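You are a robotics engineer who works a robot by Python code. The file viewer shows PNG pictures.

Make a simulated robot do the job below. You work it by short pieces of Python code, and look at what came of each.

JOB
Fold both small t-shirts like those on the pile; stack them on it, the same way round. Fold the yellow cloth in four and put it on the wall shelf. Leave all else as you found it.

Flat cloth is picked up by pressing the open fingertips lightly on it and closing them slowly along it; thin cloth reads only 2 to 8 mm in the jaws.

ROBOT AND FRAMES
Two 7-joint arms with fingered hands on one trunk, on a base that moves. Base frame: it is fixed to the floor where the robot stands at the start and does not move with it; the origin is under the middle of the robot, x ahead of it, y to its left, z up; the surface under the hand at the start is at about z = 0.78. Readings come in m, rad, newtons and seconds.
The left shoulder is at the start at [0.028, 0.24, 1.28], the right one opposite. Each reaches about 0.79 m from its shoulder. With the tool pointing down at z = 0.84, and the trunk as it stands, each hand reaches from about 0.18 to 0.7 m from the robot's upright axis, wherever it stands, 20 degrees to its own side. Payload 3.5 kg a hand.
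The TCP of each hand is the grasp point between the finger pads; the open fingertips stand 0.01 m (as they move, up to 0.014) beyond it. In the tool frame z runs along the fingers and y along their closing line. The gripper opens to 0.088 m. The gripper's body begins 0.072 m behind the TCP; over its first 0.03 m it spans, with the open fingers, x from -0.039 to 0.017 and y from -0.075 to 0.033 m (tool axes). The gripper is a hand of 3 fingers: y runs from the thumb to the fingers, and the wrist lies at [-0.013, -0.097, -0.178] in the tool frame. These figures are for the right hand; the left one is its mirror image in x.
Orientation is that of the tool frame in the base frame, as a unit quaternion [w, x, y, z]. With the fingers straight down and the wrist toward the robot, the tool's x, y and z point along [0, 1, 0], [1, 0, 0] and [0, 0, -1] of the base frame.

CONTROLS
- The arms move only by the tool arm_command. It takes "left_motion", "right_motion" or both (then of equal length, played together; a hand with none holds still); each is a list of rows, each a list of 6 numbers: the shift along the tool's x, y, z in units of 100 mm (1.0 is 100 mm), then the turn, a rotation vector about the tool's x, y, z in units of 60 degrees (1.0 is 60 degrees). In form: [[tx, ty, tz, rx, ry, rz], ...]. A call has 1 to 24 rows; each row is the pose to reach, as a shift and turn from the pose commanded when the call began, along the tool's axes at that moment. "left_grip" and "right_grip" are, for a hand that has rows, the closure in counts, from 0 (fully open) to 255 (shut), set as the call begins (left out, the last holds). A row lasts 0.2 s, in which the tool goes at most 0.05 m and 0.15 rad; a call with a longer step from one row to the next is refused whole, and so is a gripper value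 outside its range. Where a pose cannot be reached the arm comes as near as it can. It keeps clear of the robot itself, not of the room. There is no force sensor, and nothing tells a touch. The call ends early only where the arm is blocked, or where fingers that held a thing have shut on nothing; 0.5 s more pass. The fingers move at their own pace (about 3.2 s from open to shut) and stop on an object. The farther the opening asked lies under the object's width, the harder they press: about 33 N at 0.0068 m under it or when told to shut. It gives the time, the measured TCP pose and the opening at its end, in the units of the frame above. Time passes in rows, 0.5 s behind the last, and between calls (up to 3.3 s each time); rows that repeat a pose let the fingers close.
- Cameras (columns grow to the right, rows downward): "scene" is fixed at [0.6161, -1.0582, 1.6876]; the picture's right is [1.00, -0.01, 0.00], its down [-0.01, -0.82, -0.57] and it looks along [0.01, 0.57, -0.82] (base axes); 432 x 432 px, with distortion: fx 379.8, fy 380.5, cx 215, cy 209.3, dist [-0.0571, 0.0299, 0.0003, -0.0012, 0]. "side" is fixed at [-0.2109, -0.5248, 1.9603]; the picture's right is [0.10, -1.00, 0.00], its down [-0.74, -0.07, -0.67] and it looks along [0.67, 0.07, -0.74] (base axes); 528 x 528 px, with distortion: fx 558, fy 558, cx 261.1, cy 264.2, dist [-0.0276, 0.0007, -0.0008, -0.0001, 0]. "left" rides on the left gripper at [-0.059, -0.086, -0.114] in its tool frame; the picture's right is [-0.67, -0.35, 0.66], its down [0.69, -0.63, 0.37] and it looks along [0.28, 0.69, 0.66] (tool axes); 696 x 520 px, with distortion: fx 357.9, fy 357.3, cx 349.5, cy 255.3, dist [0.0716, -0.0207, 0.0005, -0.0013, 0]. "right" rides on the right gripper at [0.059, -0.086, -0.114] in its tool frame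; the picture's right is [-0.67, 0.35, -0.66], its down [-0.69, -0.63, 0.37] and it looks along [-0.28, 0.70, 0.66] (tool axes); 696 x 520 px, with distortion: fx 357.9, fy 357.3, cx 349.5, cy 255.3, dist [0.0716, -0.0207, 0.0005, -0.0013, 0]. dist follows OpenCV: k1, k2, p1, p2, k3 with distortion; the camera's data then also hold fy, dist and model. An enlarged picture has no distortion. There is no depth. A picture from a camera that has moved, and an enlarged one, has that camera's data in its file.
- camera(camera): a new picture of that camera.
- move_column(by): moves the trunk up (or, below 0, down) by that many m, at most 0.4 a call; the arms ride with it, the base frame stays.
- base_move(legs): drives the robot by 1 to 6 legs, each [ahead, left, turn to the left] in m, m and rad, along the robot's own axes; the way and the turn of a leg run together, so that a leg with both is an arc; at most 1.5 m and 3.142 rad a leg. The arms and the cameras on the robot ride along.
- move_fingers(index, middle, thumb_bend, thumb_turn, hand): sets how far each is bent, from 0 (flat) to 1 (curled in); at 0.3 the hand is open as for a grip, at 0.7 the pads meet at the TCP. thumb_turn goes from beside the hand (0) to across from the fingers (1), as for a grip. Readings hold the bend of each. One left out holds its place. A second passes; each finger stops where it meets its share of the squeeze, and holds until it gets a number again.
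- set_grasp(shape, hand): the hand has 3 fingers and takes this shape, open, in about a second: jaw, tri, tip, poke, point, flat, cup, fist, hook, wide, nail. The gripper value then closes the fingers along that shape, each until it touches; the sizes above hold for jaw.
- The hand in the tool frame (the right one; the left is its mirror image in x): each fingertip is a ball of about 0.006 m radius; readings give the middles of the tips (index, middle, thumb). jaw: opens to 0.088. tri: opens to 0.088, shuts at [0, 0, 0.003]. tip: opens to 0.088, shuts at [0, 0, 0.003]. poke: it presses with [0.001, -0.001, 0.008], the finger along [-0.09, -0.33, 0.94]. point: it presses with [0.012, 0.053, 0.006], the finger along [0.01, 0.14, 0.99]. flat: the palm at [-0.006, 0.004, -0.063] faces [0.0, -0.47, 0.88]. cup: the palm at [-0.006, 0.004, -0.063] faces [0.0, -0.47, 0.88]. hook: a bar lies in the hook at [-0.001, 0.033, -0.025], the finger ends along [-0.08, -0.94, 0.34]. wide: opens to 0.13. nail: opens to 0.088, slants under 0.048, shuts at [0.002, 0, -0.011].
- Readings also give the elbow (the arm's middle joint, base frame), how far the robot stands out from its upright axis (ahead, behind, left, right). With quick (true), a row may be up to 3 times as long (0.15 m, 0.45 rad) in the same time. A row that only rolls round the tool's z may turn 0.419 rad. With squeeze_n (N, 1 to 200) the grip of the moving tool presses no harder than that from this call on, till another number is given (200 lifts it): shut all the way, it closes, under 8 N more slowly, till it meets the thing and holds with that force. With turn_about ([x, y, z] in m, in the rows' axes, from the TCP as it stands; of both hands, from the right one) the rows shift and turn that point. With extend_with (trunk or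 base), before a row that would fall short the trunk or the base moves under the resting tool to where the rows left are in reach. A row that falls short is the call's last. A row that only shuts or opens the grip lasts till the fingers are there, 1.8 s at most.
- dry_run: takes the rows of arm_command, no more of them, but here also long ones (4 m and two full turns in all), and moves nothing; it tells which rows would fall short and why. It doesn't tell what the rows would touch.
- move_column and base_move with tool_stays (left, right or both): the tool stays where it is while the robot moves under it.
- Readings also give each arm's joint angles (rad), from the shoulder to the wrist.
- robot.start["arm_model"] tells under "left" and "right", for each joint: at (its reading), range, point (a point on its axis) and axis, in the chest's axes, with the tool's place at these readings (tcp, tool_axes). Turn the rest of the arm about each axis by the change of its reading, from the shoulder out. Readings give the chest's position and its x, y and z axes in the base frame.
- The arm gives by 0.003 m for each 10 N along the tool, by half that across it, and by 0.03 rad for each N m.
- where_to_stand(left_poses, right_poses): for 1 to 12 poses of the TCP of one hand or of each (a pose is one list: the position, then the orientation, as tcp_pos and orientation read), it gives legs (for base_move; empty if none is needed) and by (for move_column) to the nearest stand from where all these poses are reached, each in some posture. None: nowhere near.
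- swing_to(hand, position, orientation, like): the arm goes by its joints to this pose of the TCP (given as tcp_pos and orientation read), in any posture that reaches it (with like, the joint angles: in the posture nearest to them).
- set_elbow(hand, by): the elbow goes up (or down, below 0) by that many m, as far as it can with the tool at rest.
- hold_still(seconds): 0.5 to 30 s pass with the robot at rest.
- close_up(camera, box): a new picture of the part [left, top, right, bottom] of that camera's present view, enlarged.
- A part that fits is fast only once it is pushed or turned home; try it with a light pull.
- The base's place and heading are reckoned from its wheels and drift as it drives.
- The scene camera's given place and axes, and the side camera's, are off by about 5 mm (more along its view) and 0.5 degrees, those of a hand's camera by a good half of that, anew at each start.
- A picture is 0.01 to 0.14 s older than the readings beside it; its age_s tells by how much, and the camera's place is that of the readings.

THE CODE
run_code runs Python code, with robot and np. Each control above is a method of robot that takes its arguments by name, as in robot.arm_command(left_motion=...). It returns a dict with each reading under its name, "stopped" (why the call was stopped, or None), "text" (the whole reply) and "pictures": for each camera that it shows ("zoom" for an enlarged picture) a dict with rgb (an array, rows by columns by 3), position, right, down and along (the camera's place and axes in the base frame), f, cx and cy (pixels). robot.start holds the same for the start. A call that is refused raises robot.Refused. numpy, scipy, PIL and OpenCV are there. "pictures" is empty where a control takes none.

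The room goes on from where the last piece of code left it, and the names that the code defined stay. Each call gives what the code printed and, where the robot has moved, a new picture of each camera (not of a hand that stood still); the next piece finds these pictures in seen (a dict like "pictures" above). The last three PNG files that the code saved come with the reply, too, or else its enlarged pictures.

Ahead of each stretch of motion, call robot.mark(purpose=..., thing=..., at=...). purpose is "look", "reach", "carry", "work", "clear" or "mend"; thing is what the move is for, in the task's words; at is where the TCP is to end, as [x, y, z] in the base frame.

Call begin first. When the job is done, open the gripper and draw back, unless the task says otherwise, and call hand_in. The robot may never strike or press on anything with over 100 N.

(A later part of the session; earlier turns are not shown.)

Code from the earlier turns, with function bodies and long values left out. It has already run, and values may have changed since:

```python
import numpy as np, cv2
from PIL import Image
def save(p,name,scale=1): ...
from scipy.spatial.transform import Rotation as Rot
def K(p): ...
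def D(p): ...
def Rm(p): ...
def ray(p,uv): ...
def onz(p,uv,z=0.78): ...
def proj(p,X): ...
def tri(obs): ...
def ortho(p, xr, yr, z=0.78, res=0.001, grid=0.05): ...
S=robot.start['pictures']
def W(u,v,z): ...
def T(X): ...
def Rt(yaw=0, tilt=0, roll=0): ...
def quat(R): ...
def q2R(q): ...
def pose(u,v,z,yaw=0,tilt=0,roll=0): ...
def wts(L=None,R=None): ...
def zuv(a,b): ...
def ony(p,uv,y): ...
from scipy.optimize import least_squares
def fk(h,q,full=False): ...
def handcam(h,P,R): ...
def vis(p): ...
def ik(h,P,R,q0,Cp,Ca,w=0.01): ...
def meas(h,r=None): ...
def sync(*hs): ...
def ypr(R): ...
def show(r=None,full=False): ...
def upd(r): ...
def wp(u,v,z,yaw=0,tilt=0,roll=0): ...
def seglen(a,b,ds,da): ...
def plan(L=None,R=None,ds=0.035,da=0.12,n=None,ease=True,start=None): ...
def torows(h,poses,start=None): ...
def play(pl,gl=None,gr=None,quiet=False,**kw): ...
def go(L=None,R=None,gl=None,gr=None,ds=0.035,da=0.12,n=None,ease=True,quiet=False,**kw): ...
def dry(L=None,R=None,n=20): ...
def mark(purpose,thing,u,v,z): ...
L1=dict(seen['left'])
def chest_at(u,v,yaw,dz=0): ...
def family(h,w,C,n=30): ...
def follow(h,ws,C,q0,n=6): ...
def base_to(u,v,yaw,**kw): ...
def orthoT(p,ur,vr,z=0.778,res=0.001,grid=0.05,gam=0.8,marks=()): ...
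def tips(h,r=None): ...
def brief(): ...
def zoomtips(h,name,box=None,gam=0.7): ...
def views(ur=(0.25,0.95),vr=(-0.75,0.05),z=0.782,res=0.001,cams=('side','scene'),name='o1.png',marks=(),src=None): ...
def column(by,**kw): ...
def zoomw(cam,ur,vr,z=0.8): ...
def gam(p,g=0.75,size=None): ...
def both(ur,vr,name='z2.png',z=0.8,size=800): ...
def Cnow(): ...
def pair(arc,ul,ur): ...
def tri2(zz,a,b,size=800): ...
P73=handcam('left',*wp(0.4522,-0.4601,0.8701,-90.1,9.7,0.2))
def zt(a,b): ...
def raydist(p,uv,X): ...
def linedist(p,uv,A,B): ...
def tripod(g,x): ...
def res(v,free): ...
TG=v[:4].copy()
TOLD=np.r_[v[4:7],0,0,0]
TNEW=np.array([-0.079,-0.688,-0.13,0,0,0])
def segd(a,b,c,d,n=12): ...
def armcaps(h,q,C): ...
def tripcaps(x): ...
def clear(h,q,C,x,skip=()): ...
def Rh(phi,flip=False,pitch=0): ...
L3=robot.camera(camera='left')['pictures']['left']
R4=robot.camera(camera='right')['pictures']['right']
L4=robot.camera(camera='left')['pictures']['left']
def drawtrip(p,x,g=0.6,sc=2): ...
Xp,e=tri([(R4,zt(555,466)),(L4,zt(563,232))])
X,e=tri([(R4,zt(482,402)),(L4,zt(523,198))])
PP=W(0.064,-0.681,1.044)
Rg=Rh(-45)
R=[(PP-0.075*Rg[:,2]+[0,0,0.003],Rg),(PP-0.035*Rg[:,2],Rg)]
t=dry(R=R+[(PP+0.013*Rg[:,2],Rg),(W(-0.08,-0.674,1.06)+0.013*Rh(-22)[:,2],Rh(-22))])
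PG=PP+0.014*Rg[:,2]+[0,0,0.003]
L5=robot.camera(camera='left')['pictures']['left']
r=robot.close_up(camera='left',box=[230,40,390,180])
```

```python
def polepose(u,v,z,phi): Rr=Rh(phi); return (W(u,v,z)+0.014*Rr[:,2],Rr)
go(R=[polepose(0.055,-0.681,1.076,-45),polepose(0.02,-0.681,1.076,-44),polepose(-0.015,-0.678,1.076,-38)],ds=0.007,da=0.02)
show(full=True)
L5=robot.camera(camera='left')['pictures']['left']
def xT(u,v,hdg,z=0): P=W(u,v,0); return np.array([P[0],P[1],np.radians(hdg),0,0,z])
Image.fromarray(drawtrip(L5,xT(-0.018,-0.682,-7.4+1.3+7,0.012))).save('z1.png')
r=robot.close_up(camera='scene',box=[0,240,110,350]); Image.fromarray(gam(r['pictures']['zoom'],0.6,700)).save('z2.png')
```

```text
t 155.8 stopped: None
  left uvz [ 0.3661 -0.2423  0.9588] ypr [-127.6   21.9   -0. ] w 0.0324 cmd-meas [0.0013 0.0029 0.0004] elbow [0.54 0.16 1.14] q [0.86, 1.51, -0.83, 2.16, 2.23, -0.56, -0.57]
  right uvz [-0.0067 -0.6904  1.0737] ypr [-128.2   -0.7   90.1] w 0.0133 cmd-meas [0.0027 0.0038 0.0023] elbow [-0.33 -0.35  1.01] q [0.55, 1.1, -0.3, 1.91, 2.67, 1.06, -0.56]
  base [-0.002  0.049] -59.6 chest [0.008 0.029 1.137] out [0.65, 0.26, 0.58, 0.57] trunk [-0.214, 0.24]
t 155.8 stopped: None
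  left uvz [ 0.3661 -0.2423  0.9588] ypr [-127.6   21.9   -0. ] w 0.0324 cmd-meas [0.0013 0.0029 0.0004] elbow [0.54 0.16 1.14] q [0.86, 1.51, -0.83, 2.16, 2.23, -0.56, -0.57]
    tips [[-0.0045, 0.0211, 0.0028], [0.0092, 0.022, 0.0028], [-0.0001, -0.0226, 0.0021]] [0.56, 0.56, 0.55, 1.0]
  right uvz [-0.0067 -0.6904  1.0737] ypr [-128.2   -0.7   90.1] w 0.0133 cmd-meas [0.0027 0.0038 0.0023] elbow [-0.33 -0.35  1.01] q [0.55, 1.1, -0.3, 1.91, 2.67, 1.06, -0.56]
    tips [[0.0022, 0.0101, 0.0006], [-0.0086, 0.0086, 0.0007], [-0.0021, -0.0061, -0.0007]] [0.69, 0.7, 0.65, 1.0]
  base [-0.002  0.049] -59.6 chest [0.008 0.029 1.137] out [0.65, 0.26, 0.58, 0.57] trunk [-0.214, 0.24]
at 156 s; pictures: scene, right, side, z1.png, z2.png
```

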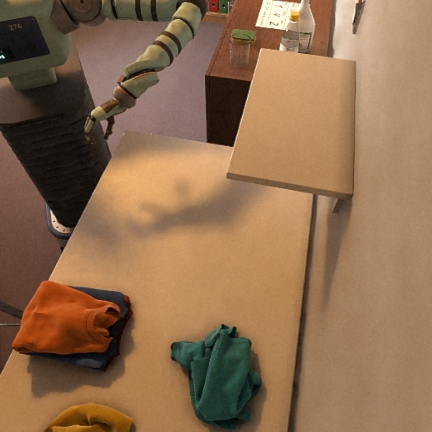

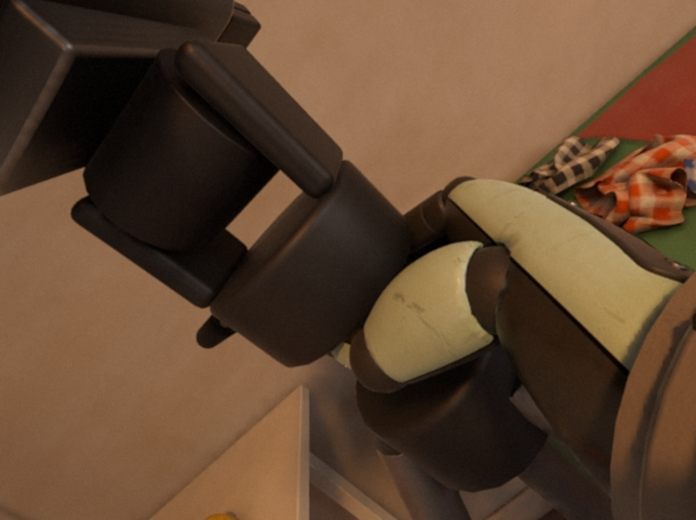

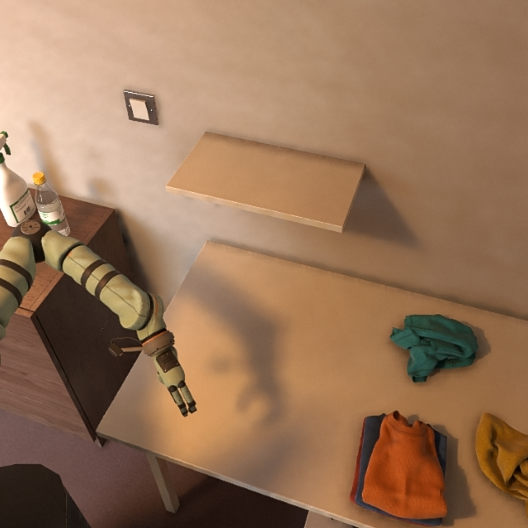

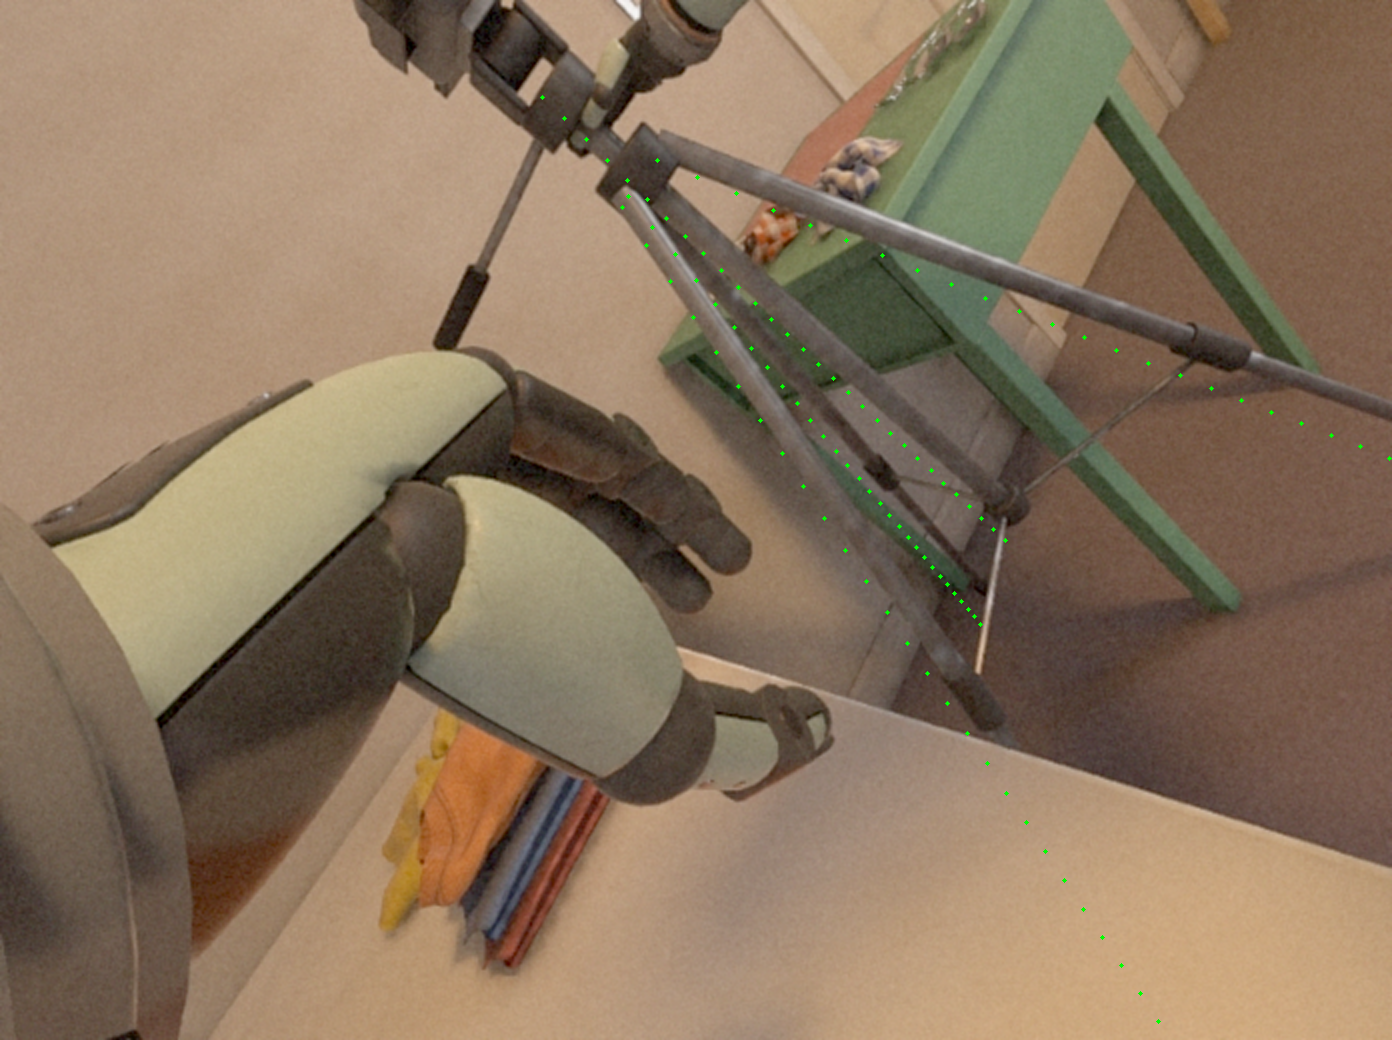

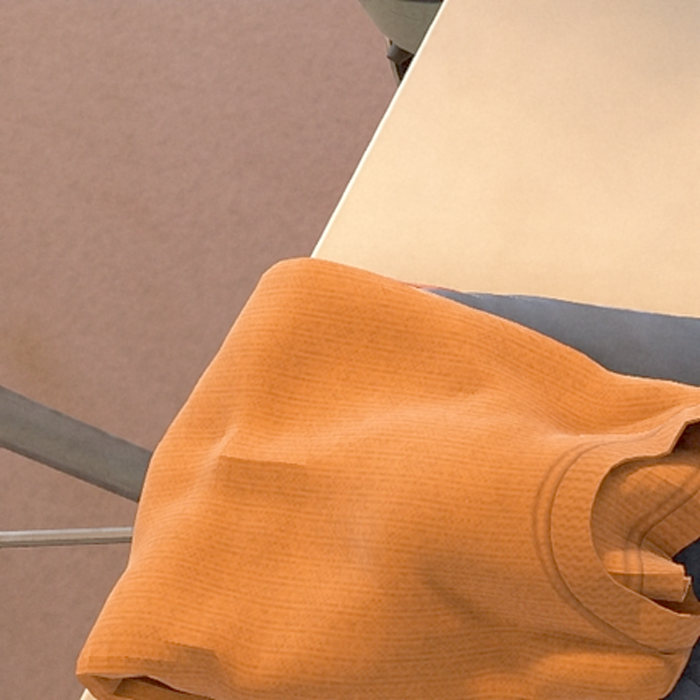

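```python
go(R=[polepose(-0.04,-0.676,1.074,-32),polepose(-0.068,-0.674,1.072,-23.5)],ds=0.006,da=0.02,quiet=True)
go(R=[polepose(-0.070,-0.674,1.047,-23.5)],n=8); show(full=True)
L5=robot.camera(camera='left')['pictures']['left']
Image.fromarray(drawtrip(L5,xT(-0.08,-0.673,16-1.3))).save('z1.png')
sc=robot.camera(camera='scene')['pictures']['scene']
def crop(p,box,k=8): return cv2.resize(gam(p,0.6)[box[1]:box[3],box[0]:box[2]],None,fx=k,fy=k,interpolation=cv2.INTER_CUBIC)
Image.fromarray(np.hstack([crop(S['scene'],[0,260,70,340]),crop(sc,[0,260,70,340])])).save('z2.png')
```

```text
t 161.7 stopped: None
  left uvz [ 0.3647 -0.24    0.9596] ypr [-127.7   22.     0.2] w 0.0324 cmd-meas [ 0.0027  0.0006 -0.0004] elbow [0.54 0.16 1.13] q [0.86, 1.5, -0.84, 2.15, 2.23, -0.56, -0.57]
  right uvz [-0.064  -0.6824  1.056 ] ypr [-113.1    1.    88.4] w 0.0043 cmd-meas [ 0.0068  0.0028 -0.009 ] elbow [-0.4  -0.32  1.07] q [0.31, 1.37, -0.25, 1.82, 2.73, 0.45, -0.05]
  base [-0.002  0.049] -59.6 chest [0.004 0.035 1.137] out [0.62, 0.26, 0.58, 0.6] trunk [-0.214, 0.24]
t 161.7 stopped: None
  left uvz [ 0.3647 -0.24    0.9596] ypr [-127.7   22.     0.2] w 0.0324 cmd-meas [ 0.0027  0.0006 -0.0004] elbow [0.54 0.16 1.13] q [0.86, 1.5, -0.84, 2.15, 2.23, -0.56, -0.57]
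    tips [[-0.0045, 0.0211, 0.0028], [0.0092, 0.022, 0.0028], [-0.0001, -0.0226, 0.0021]] [0.56, 0.56, 0.55, 1.0]
  right uvz [-0.064  -0.6824  1.056 ] ypr [-113.1    1.    88.4] w 0.0043 cmd-meas [ 0.0068  0.0028 -0.009 ] elbow [-0.4  -0.32  1.07] q [0.31, 1.37, -0.25, 1.82, 2.73, 0.45, -0.05]
    tips [[0.0065, 0.0085, 0.0023], [-0.0096, 0.0015, -0.001], [0.0004, 0.0078, -0.0028]] [0.7, 0.73, 0.76, 1.0]
  base [-0.002  0.049] -59.6 chest [0.004 0.035 1.137] out [0.62, 0.26, 0.58, 0.6] trunk [-0.214, 0.24]
at 162 s; pictures: scene, right, side, z1.png, z2.png
```

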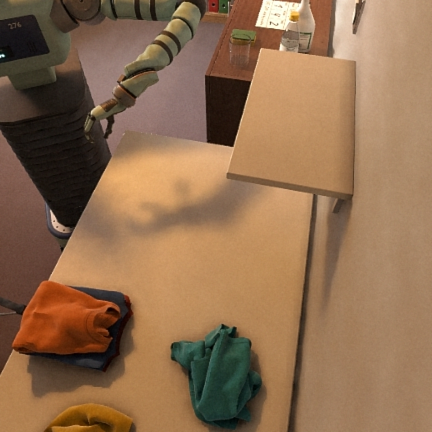

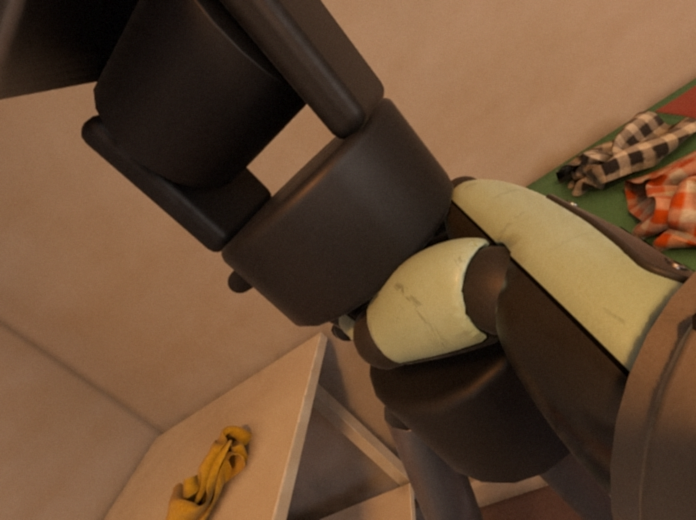

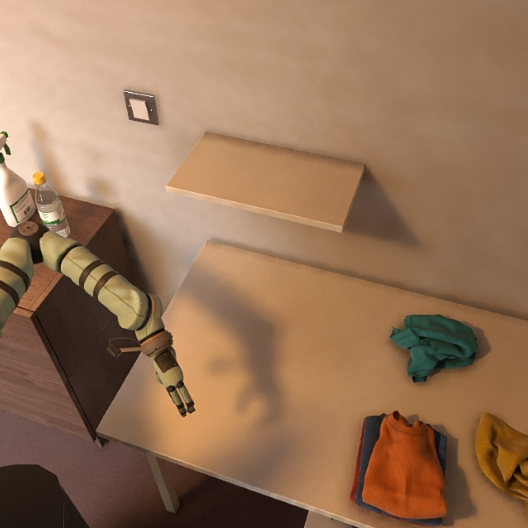

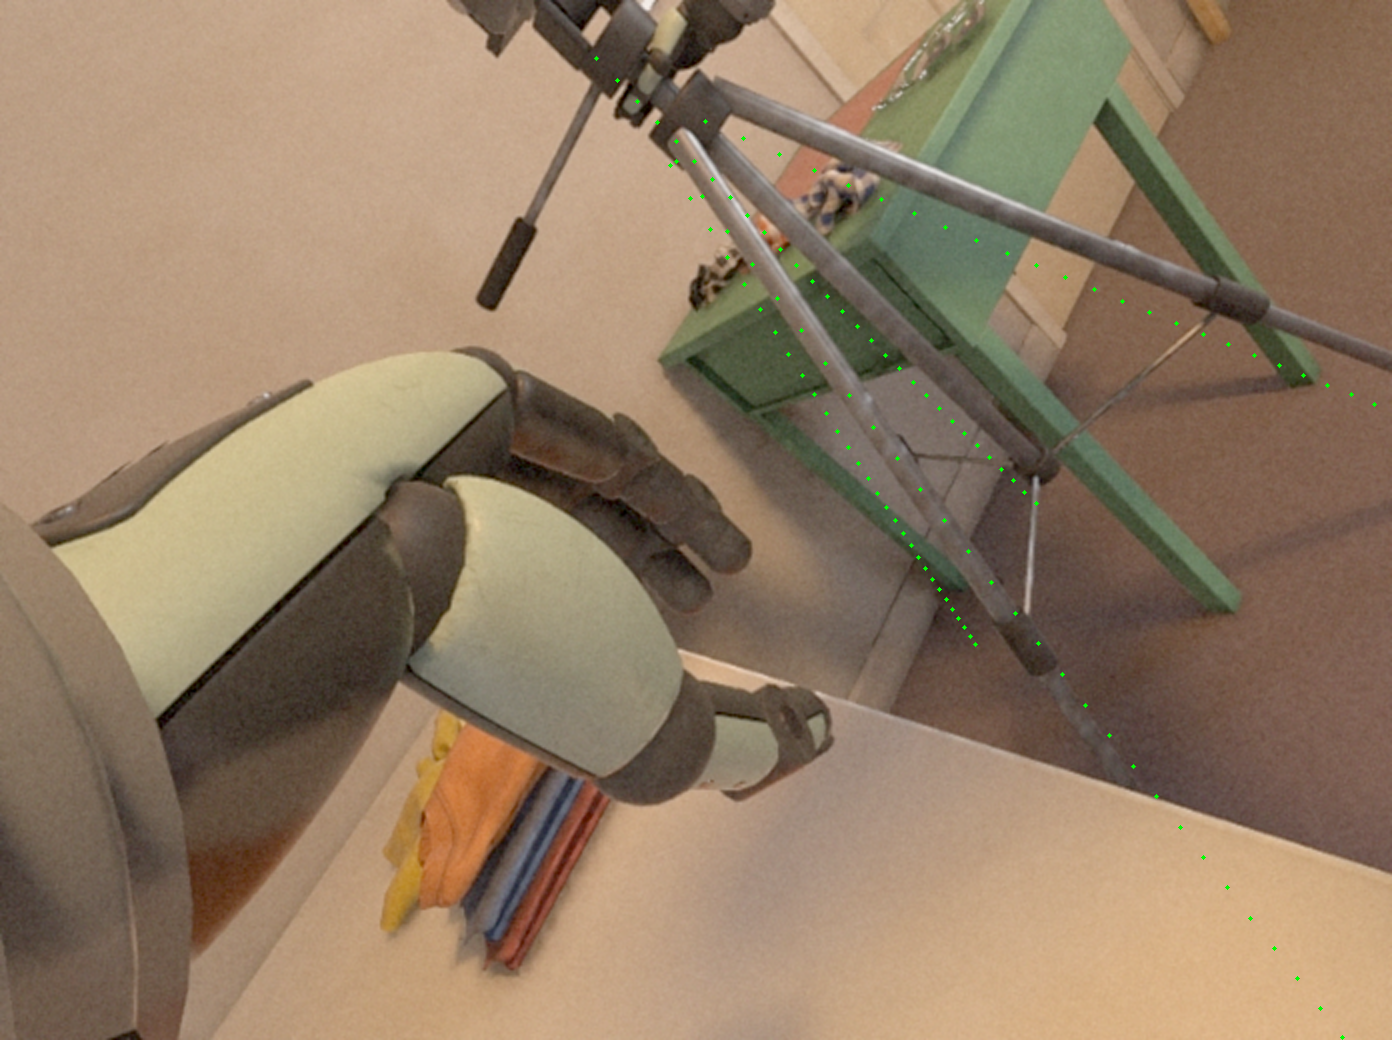

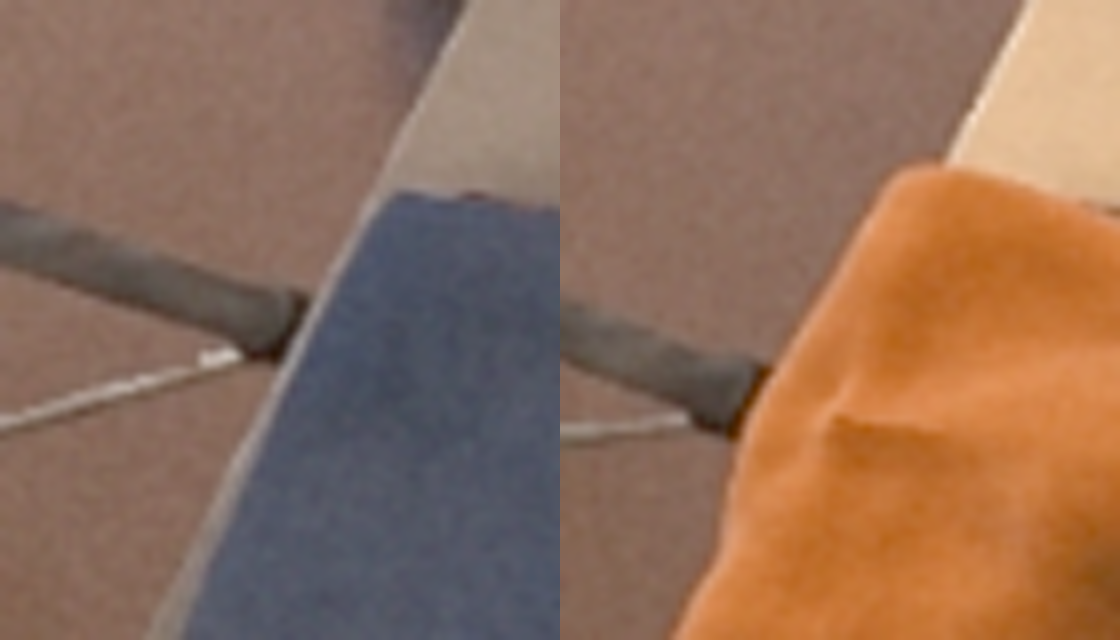

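```python
def corr(p,dth=1.7,dt=(0.002,-0.005),about=(0.0,0.05)):
    Rz=Rot.from_euler('z',dth,degrees=True).as_matrix(); b=W(*about,0); q=dict(p); q['position']=b+Rz@(p['position']-b)+W(*dt,0)
    for k in ('right','down','along'): q[k]=Rz@p[k]
    return q
def fitnow(obs,x0,free=False):
    def f(x):
        xx=np.r_[x[:3],x[3:] if free else [0,0,0]]; ft,t,c,top,hub=tripod(TG,xx); r=[]
        for p,uv,what,i in obs:
            if what=='top': r.append(raydist(p,uv,top))
            elif what=='hub': r.append(raydist(p,uv,hub))
            elif what=='clamp': r.append(raydist(p,uv,c[i]))
            elif what=='foot': r.append(raydist(p,uv,ft[i]))
            elif what=='leg': r.append(linedist(p,uv,ft[i],t[i]))
        return np.concatenate(r)
    o=least_squares(f,x0); x=o.x; print('centre',T([x[0],x[1],0])[:2].round(3),'hdg %.1f'%np.degrees(x[2]),'tilt/z',x[3:].round(3) if free else '','rms %.4f'%np.sqrt(np.mean(o.fun**2))); return x
c4=corr(L4); c5=corr(L5)
print('before'); xb=fitnow([(c4,zt(602,262),'top',0),(c4,zt(985,602),'hub',0),(c4,zt(1215,479),'clamp',2),(c4,zt(992,636),'foot',1),(c4,zt(828,685),'leg',0),(S['scene'],(36.6,281.5),'foot',2)],TNEW)
obs=[(c5,zt(692,113),'top',0),(c5,zt(1036,464),'hub',0),(c5,zt(1234,299),'clamp',2),(c5,zt(1030,645),'clamp',0),(c5,zt(1125,778),'leg',0),(sc,(0,301),'leg',0),(sc,(20,309),'leg',0)]
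print('now'); xn=fitnow(obs,TOLD); xf=fitnow(obs,TOLD,True)
print('old'); xo=fitnow([(L1,(509,56),'hub',0),(L1,(481,142),'clamp',0),(S['right'],(55,515),'foot',0),(L1,(680,17),'leg',2),(P73,(660,143),'foot',1),(S['scene'],(0,289.5),'leg',0),(S['scene'],(30,298.5),'leg',0)],TOLD)
```

```text
before
centre [ 0.084 -0.686] hdg -7.3 tilt/z  rms 0.0025
now
centre [-0.104 -0.691] hdg 7.3 tilt/z  rms 0.0065
centre [-0.141 -0.722] hdg 5.1 tilt/z [-0.06   0.101  0.02 ] rms 0.0014
old
centre [-0.056 -0.681] hdg 16.2 tilt/z  rms 0.0049
at 162 s; pictures: none, as the robot has not moved
```

```python
za=robot.close_up(camera='left',box=[420,120,696,400])['pictures']['zoom']; Image.fromarray(gam(za,0.5)).resize((1392,1040),Image.LANCZOS).save('z1.png')
zb=robot.close_up(camera='scene',box=[0,275,72,347])['pictures']['zoom']; Image.fromarray(gam(zb,0.6,864)).save('z2.png')
im=drawtrip(c5,xf); Image.fromarray(im).save('z3.png')
f,t,c,top,hub=tripod(TG,xf); print([T(a).round(3) for a in f],T(top).round(3))
```

```text
[array([ 0.256, -0.59 , -0.012]), array([-0.221, -1.13 ,  0.072]), array([-0.453, -0.443,  0.036])] [-0.057 -0.64   1.013]
at 162 s; pictures: z1.png, z2.png, z3.png
```

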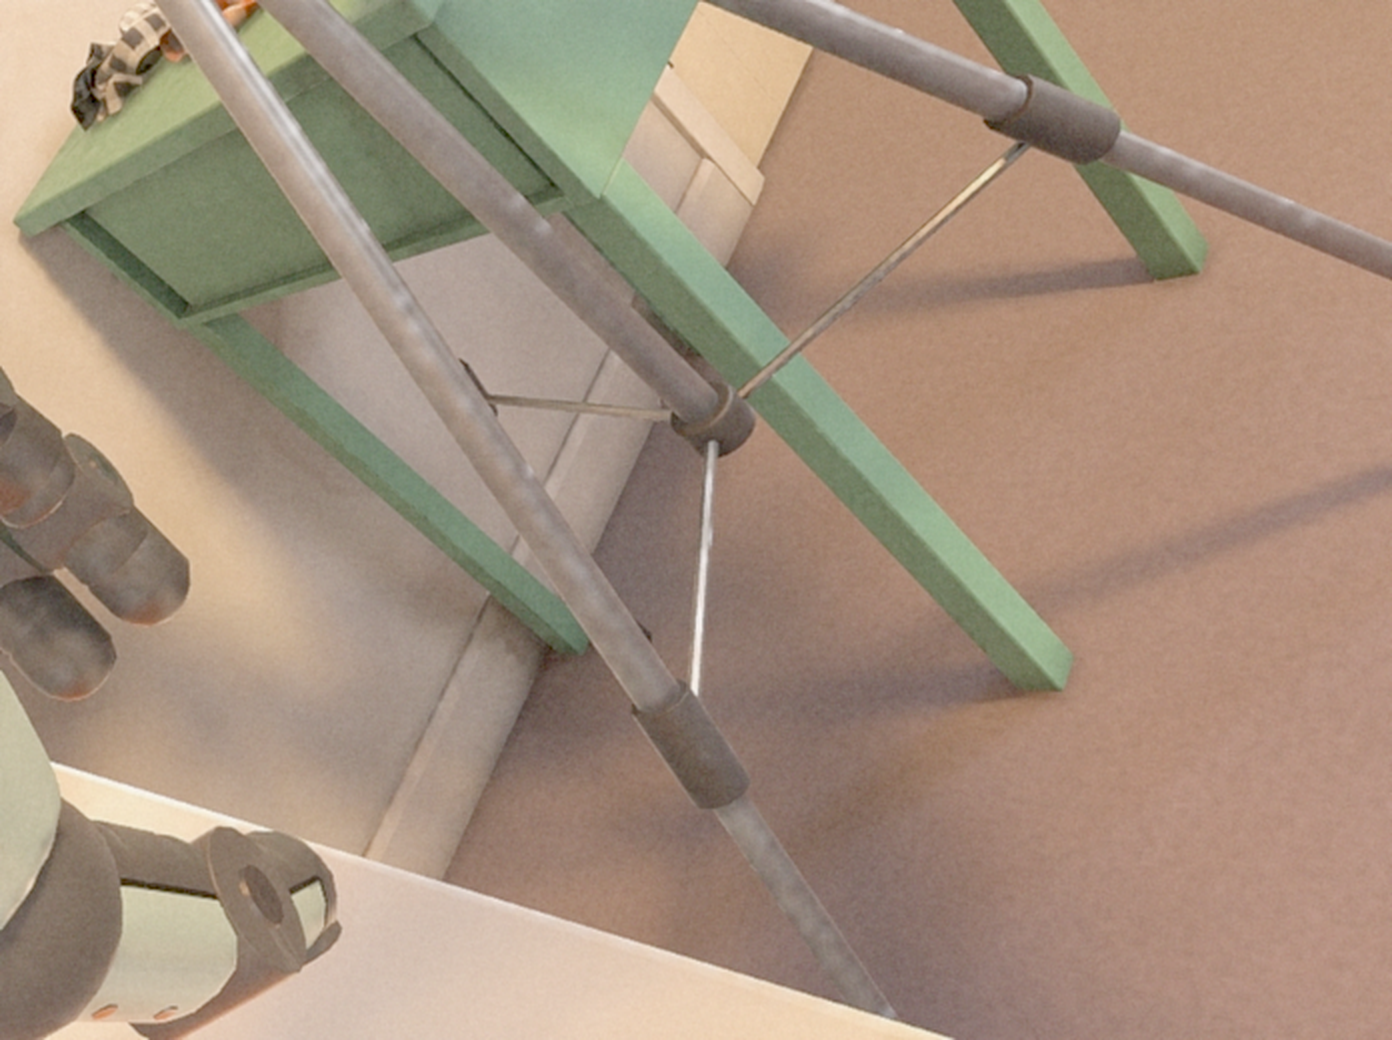

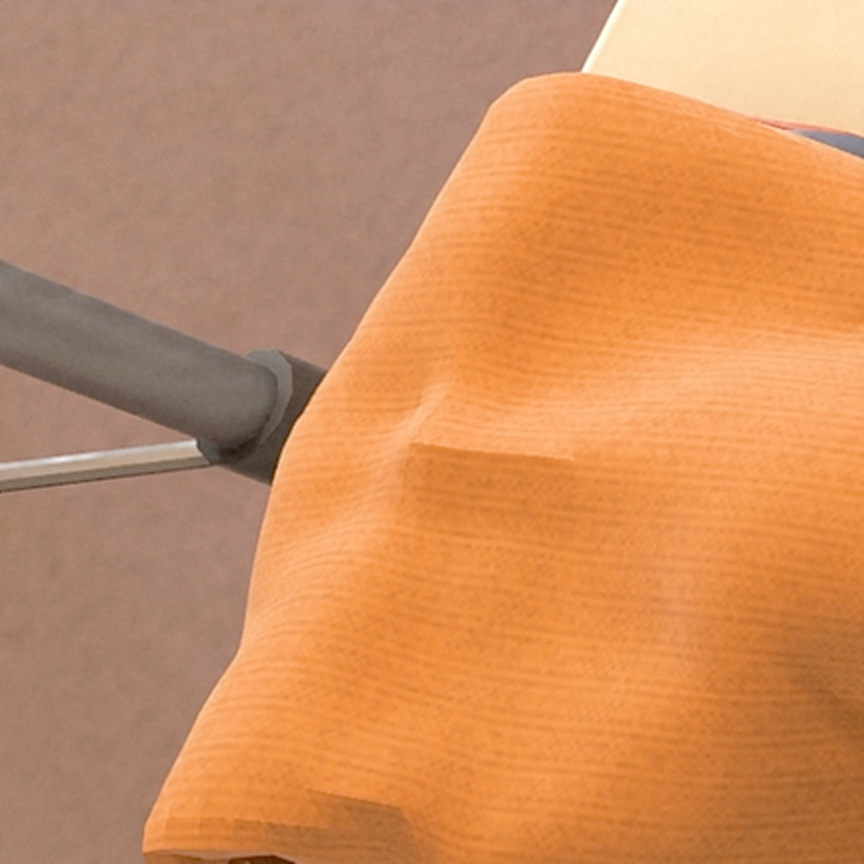

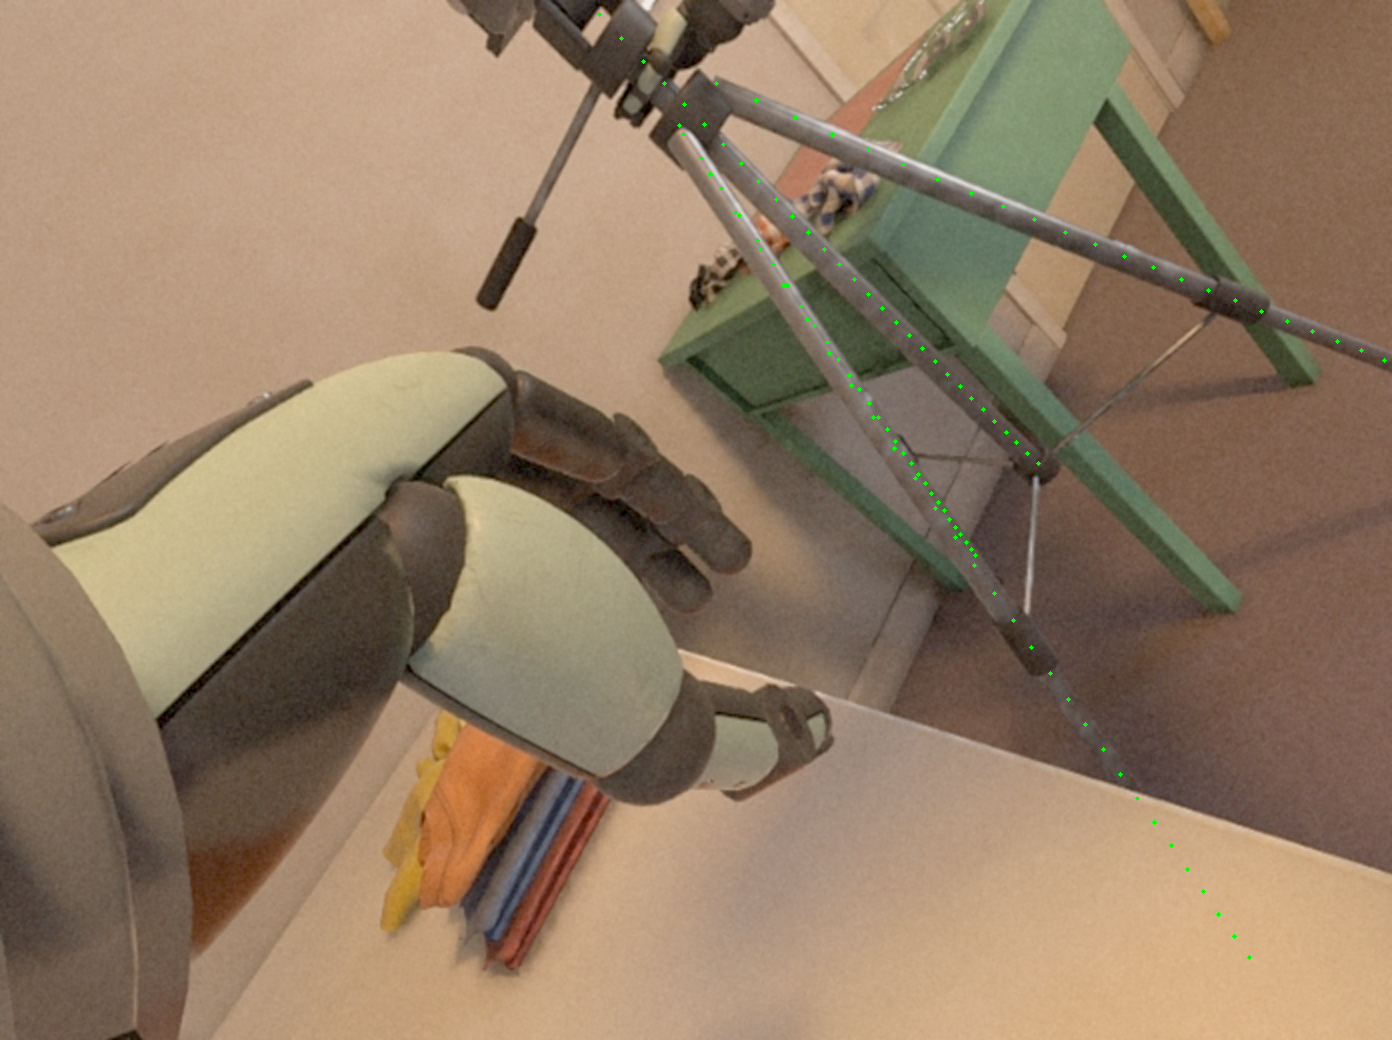

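```python
def corrP(X,dth=1.7,dt=(0.002,-0.005),about=(0.0,0.05),inv=False):
    Rz=Rot.from_euler('z',dth,degrees=True).as_matrix(); b=W(*about,0)
    return b+Rz.T@(X-W(*dt,0)-b) if inv else b+Rz@(X-b)+W(*dt,0)
def fit2(obs,x0,hand=None,zrel=-0.024):
    def f(x):
        ft,t,c,top,hub=tripod(TG,x); r=[]
        for p,uv,what,i in obs:
            if what=='top': r.append(raydist(p,uv,top))
            elif what=='hub': r.append(raydist(p,uv,hub))
            elif what=='clamp': r.append(raydist(p,uv,c[i]))
            elif what=='clampt': r.append(raydist(p,uv,c[i]+0.035*(t[i]-ft[i])/np.linalg.norm(t[i]-ft[i])))
            elif what=='foot': r.append(raydist(p,uv,ft[i]))
            elif what=='leg': r.append(linedist(p,uv,ft[i],t[i]))
        r.append([3*(min(a[2] for a in ft)-0.012)])
        if hand is not None:
            d=(top-hub)/np.linalg.norm(top-hub); r.append(1.5*np.cross(hand-top,d))
        return np.concatenate(r)
    o=least_squares(f,x0); x=o.x; ft,t,c,top,hub=tripod(TG,x)
    print('centre',T([x[0],x[1],x[5]]).round(3),'hdg %.1f'%np.degrees(x[2]),'feet',[T(a).round(3).tolist() for a in ft],'top',T(top).round(3),'rms %.4f'%np.sqrt(np.mean(o.fun**2))); return x
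P,Rr=meas('right'); hp=corrP(P-0.024*Rr[:,2]+0.003*Rr[:,1]); print(T(hp))
ca=corr(za)
obs=[(c5,zt(692,113),'top',0),(ca,zt(714,417),'hub',0),(ca,zt(1055,120),'clamp',2),(ca,zt(692,747),'clamp',0),(ca,zt(872,1000),'leg',0),(ca,zt(1385,255),'leg',2),(zb,zt(0,312),'leg',0),(zb,zt(245,408),'clampt',0)]
xf=fit2(obs,xf,hp)
```

```text
[-0.0636661  -0.68301454  1.05673872]
centre [-0.114 -0.683  0.016] hdg 5.5 feet [[0.283, -0.547, 0.011], [-0.194, -1.094, 0.033], [-0.429, -0.407, 0.039]] top [-0.073 -0.678  1.015] rms 0.0050
at 162 s; pictures: none, as the robot has not moved
```

```python
R=[polepose(-0.072,-0.675,1.082,-23.5),polepose(-0.028,-0.675,1.082,-13)]
t=dry(R=R); print(t)
if t.startswith('every'):
    go(R=R[:1],n=6,quiet=True); go(R=R[1:],ds=0.005,da=0.016); r=upd(robot.hold_still(seconds=1.0)); show(full=True)
    L5=robot.camera(camera='left')['pictures']['left']; c5=corr(L5)
    za=robot.close_up(camera='left',box=[300,20,696,400])['pictures']['zoom']; Image.fromarray(gam(za,0.5)).resize((1392,1040),Image.LANCZOS).save('z1.png')
    zb=robot.close_up(camera='scene',box=[0,275,72,347])['pictures']['zoom']; Image.fromarray(gam(zb,0.6,864)).save('z2.png')
```

```text
every row is in reach
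right fingertips at the last pose, as now bent (base frame): [[-0.174, -0.664, 1.088], [-0.174, -0.657, 1.073], [-0.178, -0.66, 1.083]]
t 167.1 stopped: None
  left uvz [ 0.3656 -0.2421  0.959 ] ypr [-127.6   21.9   -0. ] w 0.0324 cmd-meas [0.0018 0.0026 0.0002] elbow [0.54 0.16 1.13] q [0.83, 1.5, -0.8, 2.16, 2.22, -0.57, -0.55]
  right uvz [-0.019  -0.6839  1.0797] ypr [-103.7   -0.6   89.9] w 0.0029 cmd-meas [0.0047 0.0058 0.0023] elbow [-0.38 -0.34  1.09] q [0.49, 1.4, -0.38, 1.76, 2.81, 0.27, 0.04]
  base [-0.002  0.049] -59.6 chest [0.007 0.029 1.137] out [0.64, 0.26, 0.58, 0.6] trunk [-0.215, 0.24]
t 168.1 stopped: None
  left uvz [ 0.3659 -0.2425  0.9588] ypr [-127.6   21.9   -0. ] w 0.0324 cmd-meas [0.0015 0.003  0.0004] elbow [0.54 0.16 1.13] q [0.83, 1.5, -0.8, 2.16, 2.22, -0.57, -0.56]
    tips [[-0.0045, 0.0211, 0.0028], [0.0092, 0.022, 0.0028], [-0.0001, -0.0226, 0.0021]] [0.56, 0.56, 0.55, 1.0]
  right uvz [-0.0188 -0.6844  1.0794] ypr [-103.7   -0.6   89.9] w 0.0029 cmd-meas [0.0044 0.0062 0.0026] elbow [-0.38 -0.34  1.09] q [0.5, 1.4, -0.38, 1.76, 2.81, 0.27, 0.04]
    tips [[0.0041, 0.0072, 0.0021], [-0.0078, 0.0003, -0.0026], [0.0007, 0.0058, -0.0033]] [0.7, 0.74, 0.76, 1.0]
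  base [-0.002  0.049] -59.6 chest [0.007 0.029 1.137] out [0.64, 0.26, 0.58, 0.6] trunk [-0.215, 0.24]
at 168 s; pictures: scene, right, side, z1.png, z2.png
```

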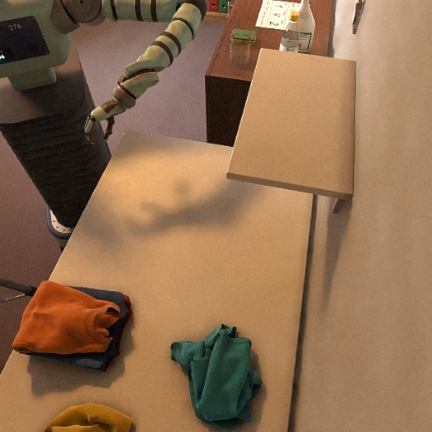

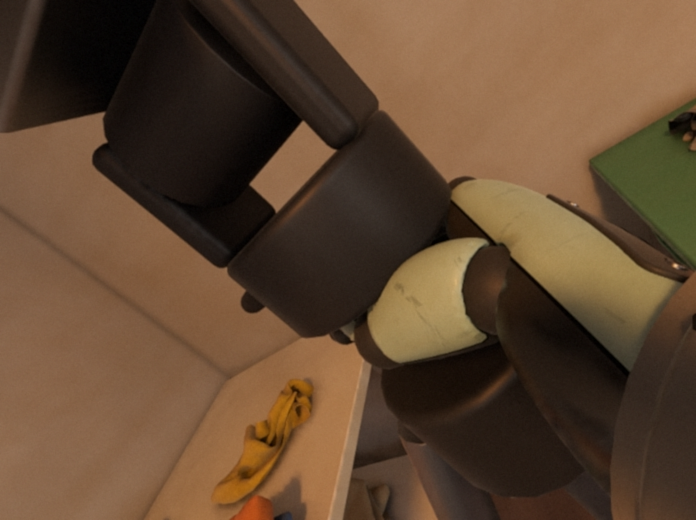

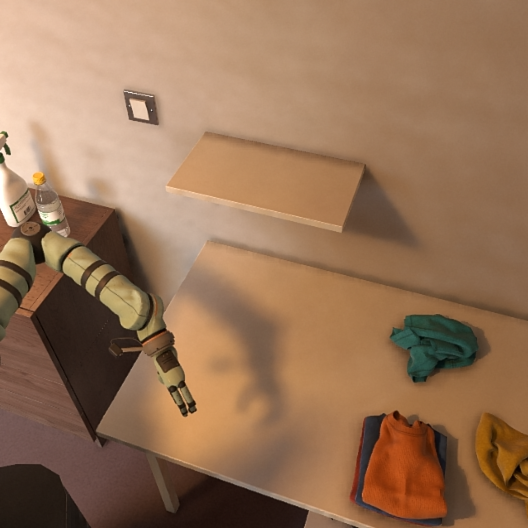

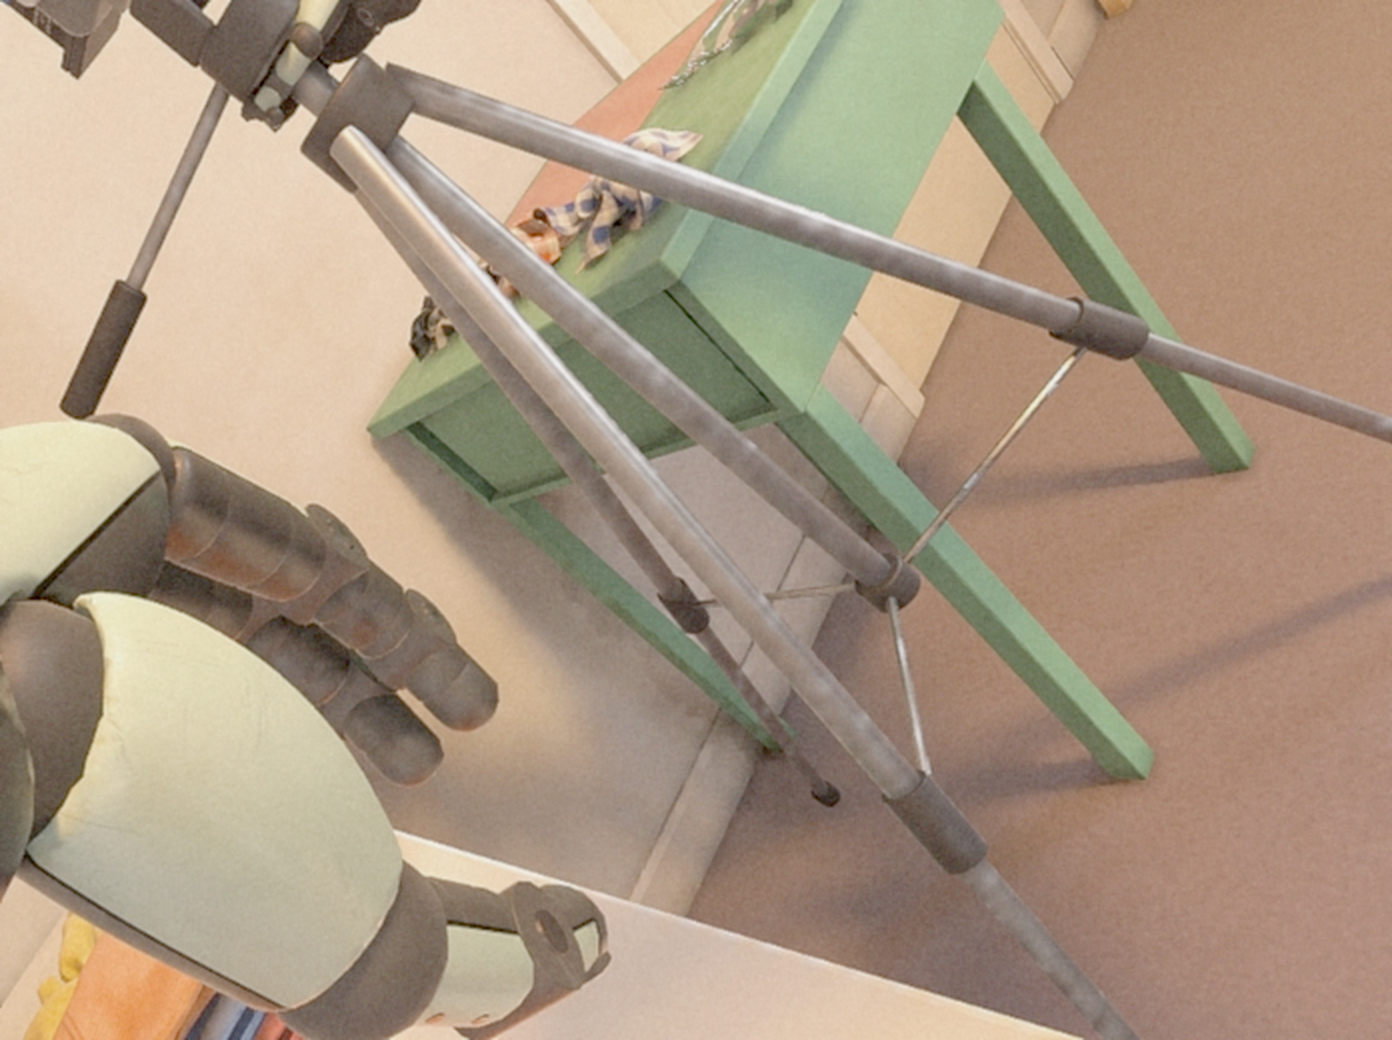

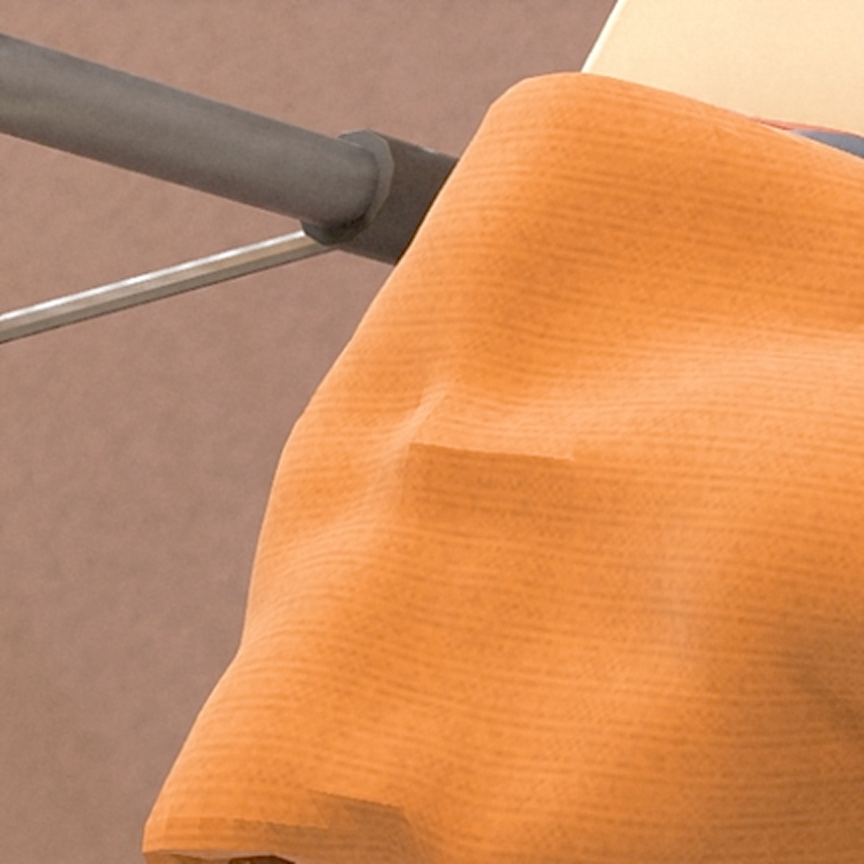

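```python
def fit3(obs,x0,hand=None,floor=0.0):
    def f(x):
        ft,t,c,top,hub=tripod(TG,x); r=[]
        for p,uv,what,i in obs:
            if what=='top': r.append(raydist(p,uv,top))
            elif what=='hub': r.append(raydist(p,uv,hub))
            elif what=='clamp': r.append(raydist(p,uv,c[i]))
            elif what=='clampt': r.append(raydist(p,uv,c[i]+0.035*(t[i]-ft[i])/np.linalg.norm(t[i]-ft[i])))
            elif what=='foot': r.append(raydist(p,uv,ft[i]))
            elif what=='leg': r.append(linedist(p,uv,ft[i],t[i]))
        m=min(a[2] for a in ft)-0.012; r.append([3*min(m,0)+floor*m])
        if hand is not None:
            d=(top-hub)/np.linalg.norm(top-hub); r.append(1.5*np.cross(hand-top,d)); r.append([1.5*((hand-top)@d-0.055)*(1-min(floor,1))])
        return np.concatenate(r)
    o=least_squares(f,x0); x=o.x; ft,t,c,top,hub=tripod(TG,x)
    print('centre',T([x[0],x[1],x[5]]).round(3),'hdg %.1f'%np.degrees(x[2]),'feet',[T(a).round(3).tolist() for a in ft],'top',T(top).round(3),'rms %.4f'%np.sqrt(np.mean(o.fun**2))); return x
P,Rr=meas('right'); hp=corrP(P-0.024*Rr[:,2]+0.003*Rr[:,1]); print(T(hp)); ca=corr(za)
obs=[(ca,zt(357,121),'top',0),(ca,zt(888,581),'hub',0),(ca,zt(1100,329),'clamp',2),(ca,zt(936,822),'clamp',0),(ca,zt(684,605),'clamp',1),(ca,zt(825,794),'foot',1),(ca,zt(1112,1030),'leg',0),(ca,zt(1385,424),'leg',2),(zb,zt(0,84),'leg',0),(zb,zt(347,187),'clampt',0)]
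xf=fit3(obs,xf,hp); xf2=fit3(obs,xf,None)
```

```text
[-0.01911145 -0.68758188  1.07939274]
centre [-0.107 -0.647  0.032] hdg 16.8 feet [[0.256, -0.436, 0.023], [-0.105, -1.066, 0.029], [-0.468, -0.439, 0.079]] top [-0.03  -0.682  1.028] rms 0.0040
centre [-0.101 -0.645  0.033] hdg 16.7 feet [[0.262, -0.435, 0.03], [-0.1, -1.064, 0.03], [-0.463, -0.438, 0.075]] top [-0.038 -0.68   1.031] rms 0.0024
at 168 s; pictures: none, as the robot has not moved
```

```python
R=[polepose(0.012,-0.71,1.081,-13.5),polepose(0.012,-0.71,1.064,-13.5),polepose(-0.03,-0.692,1.058,-13.5),polepose(-0.071,-0.675,1.049,-13.5)]
t=dry(R=R); print(t)
if t.startswith('every'):
    go(R=R[:1],ds=0.005,quiet=True); go(R=R[1:2],n=5); go(R=R[2:],ds=0.006); show(full=True)
    L5=robot.camera(camera='left')['pictures']['left']; c5=corr(L5)
    za=robot.close_up(camera='left',box=[300,20,696,400])['pictures']['zoom']; Image.fromarray(gam(za,0.5)).resize((1392,1040),Image.LANCZOS).save('z1.png')
    zb=robot.close_up(camera='scene',box=[0,275,72,347])['pictures']['zoom']
    sc=robot.camera(camera='scene')['pictures']['scene']
    Image.fromarray(np.hstack([crop(S['scene'],[0,260,70,340]),crop(sc,[0,260,70,340])])).save('z2.png')
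    Image.fromarray(drawtrip(c5,TOLD)).save('z3.png')
```

```text
every row is in reach
right fingertips at the last pose, as now bent (base frame): [[-0.216, -0.653, 1.054], [-0.216, -0.645, 1.041], [-0.22, -0.65, 1.05]]
t 173.0 stopped: None
  left uvz [ 0.3659 -0.2423  0.9588] ypr [-127.7   21.9    0.1] w 0.0324 cmd-meas [0.0015 0.0028 0.0004] elbow [0.54 0.16 1.13] q [0.83, 1.49, -0.81, 2.15, 2.21, -0.57, -0.56]
  right uvz [ 0.0202 -0.7189  1.0617] ypr [-103.9   -0.2   90. ] w 0.0029 cmd-meas [0.0054 0.0056 0.0023] elbow [-0.33 -0.37  1.06] q [0.7, 1.23, -0.53, 1.56, 2.82, 0.24, -0.06]
  base [-0.002  0.049] -59.6 chest [0.007 0.031 1.141] out [0.69, 0.26, 0.58, 0.57] trunk [-0.218, 0.236]
t 177.0 stopped: None
  left uvz [ 0.3657 -0.2413  0.9589] ypr [-127.7   22.     0.2] w 0.0324 cmd-meas [0.0017 0.0018 0.0003] elbow [0.54 0.16 1.13] q [0.82, 1.48, -0.82, 2.14, 2.2, -0.57, -0.56]
  right uvz [-0.0629 -0.6816  1.0476] ypr [-103.7    0.4   90.6] w 0.0025 cmd-meas [0.0056 0.0034 0.0014] elbow [-0.39 -0.31  1.04] q [0.27, 1.24, -0.14, 1.69, 2.84, 0.09, -0.08]
  base [-0.002  0.049] -59.6 chest [0.005 0.034 1.144] out [0.62, 0.26, 0.58, 0.59] trunk [-0.221, 0.233]
t 177.0 stopped: None
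  left uvz [ 0.3657 -0.2413  0.9589] ypr [-127.7   22.     0.2] w 0.0324 cmd-meas [0.0017 0.0018 0.0003] elbow [0.54 0.16 1.13] q [0.82, 1.48, -0.82, 2.14, 2.2, -0.57, -0.56]
    tips [[-0.0045, 0.0211, 0.0028], [0.0092, 0.022, 0.0028], [-0.0001, -0.0226, 0.0021]] [0.56, 0.56, 0.55, 1.0]
  right uvz [-0.0629 -0.6816  1.0476] ypr [-103.7    0.4   90.6] w 0.0025 cmd-meas [0.0056 0.0034 0.0014] elbow [-0.39 -0.31  1.04] q [0.27, 1.24, -0.14, 1.69, 2.84, 0.09, -0.08]
    tips [[0.0063, 0.0053, 0.0015], [-0.0078, -0.0038, -0.0036], [0.0001, 0.0063, -0.0026]] [0.71, 0.75, 0.76, 1.0]
  base [-0.002  0.049] -59.6 chest [0.005 0.034 1.144] out [0.62, 0.26, 0.58, 0.59] trunk [-0.221, 0.233]
at 177 s; pictures: scene, right, side, z1.png, z2.png, z3.png
```

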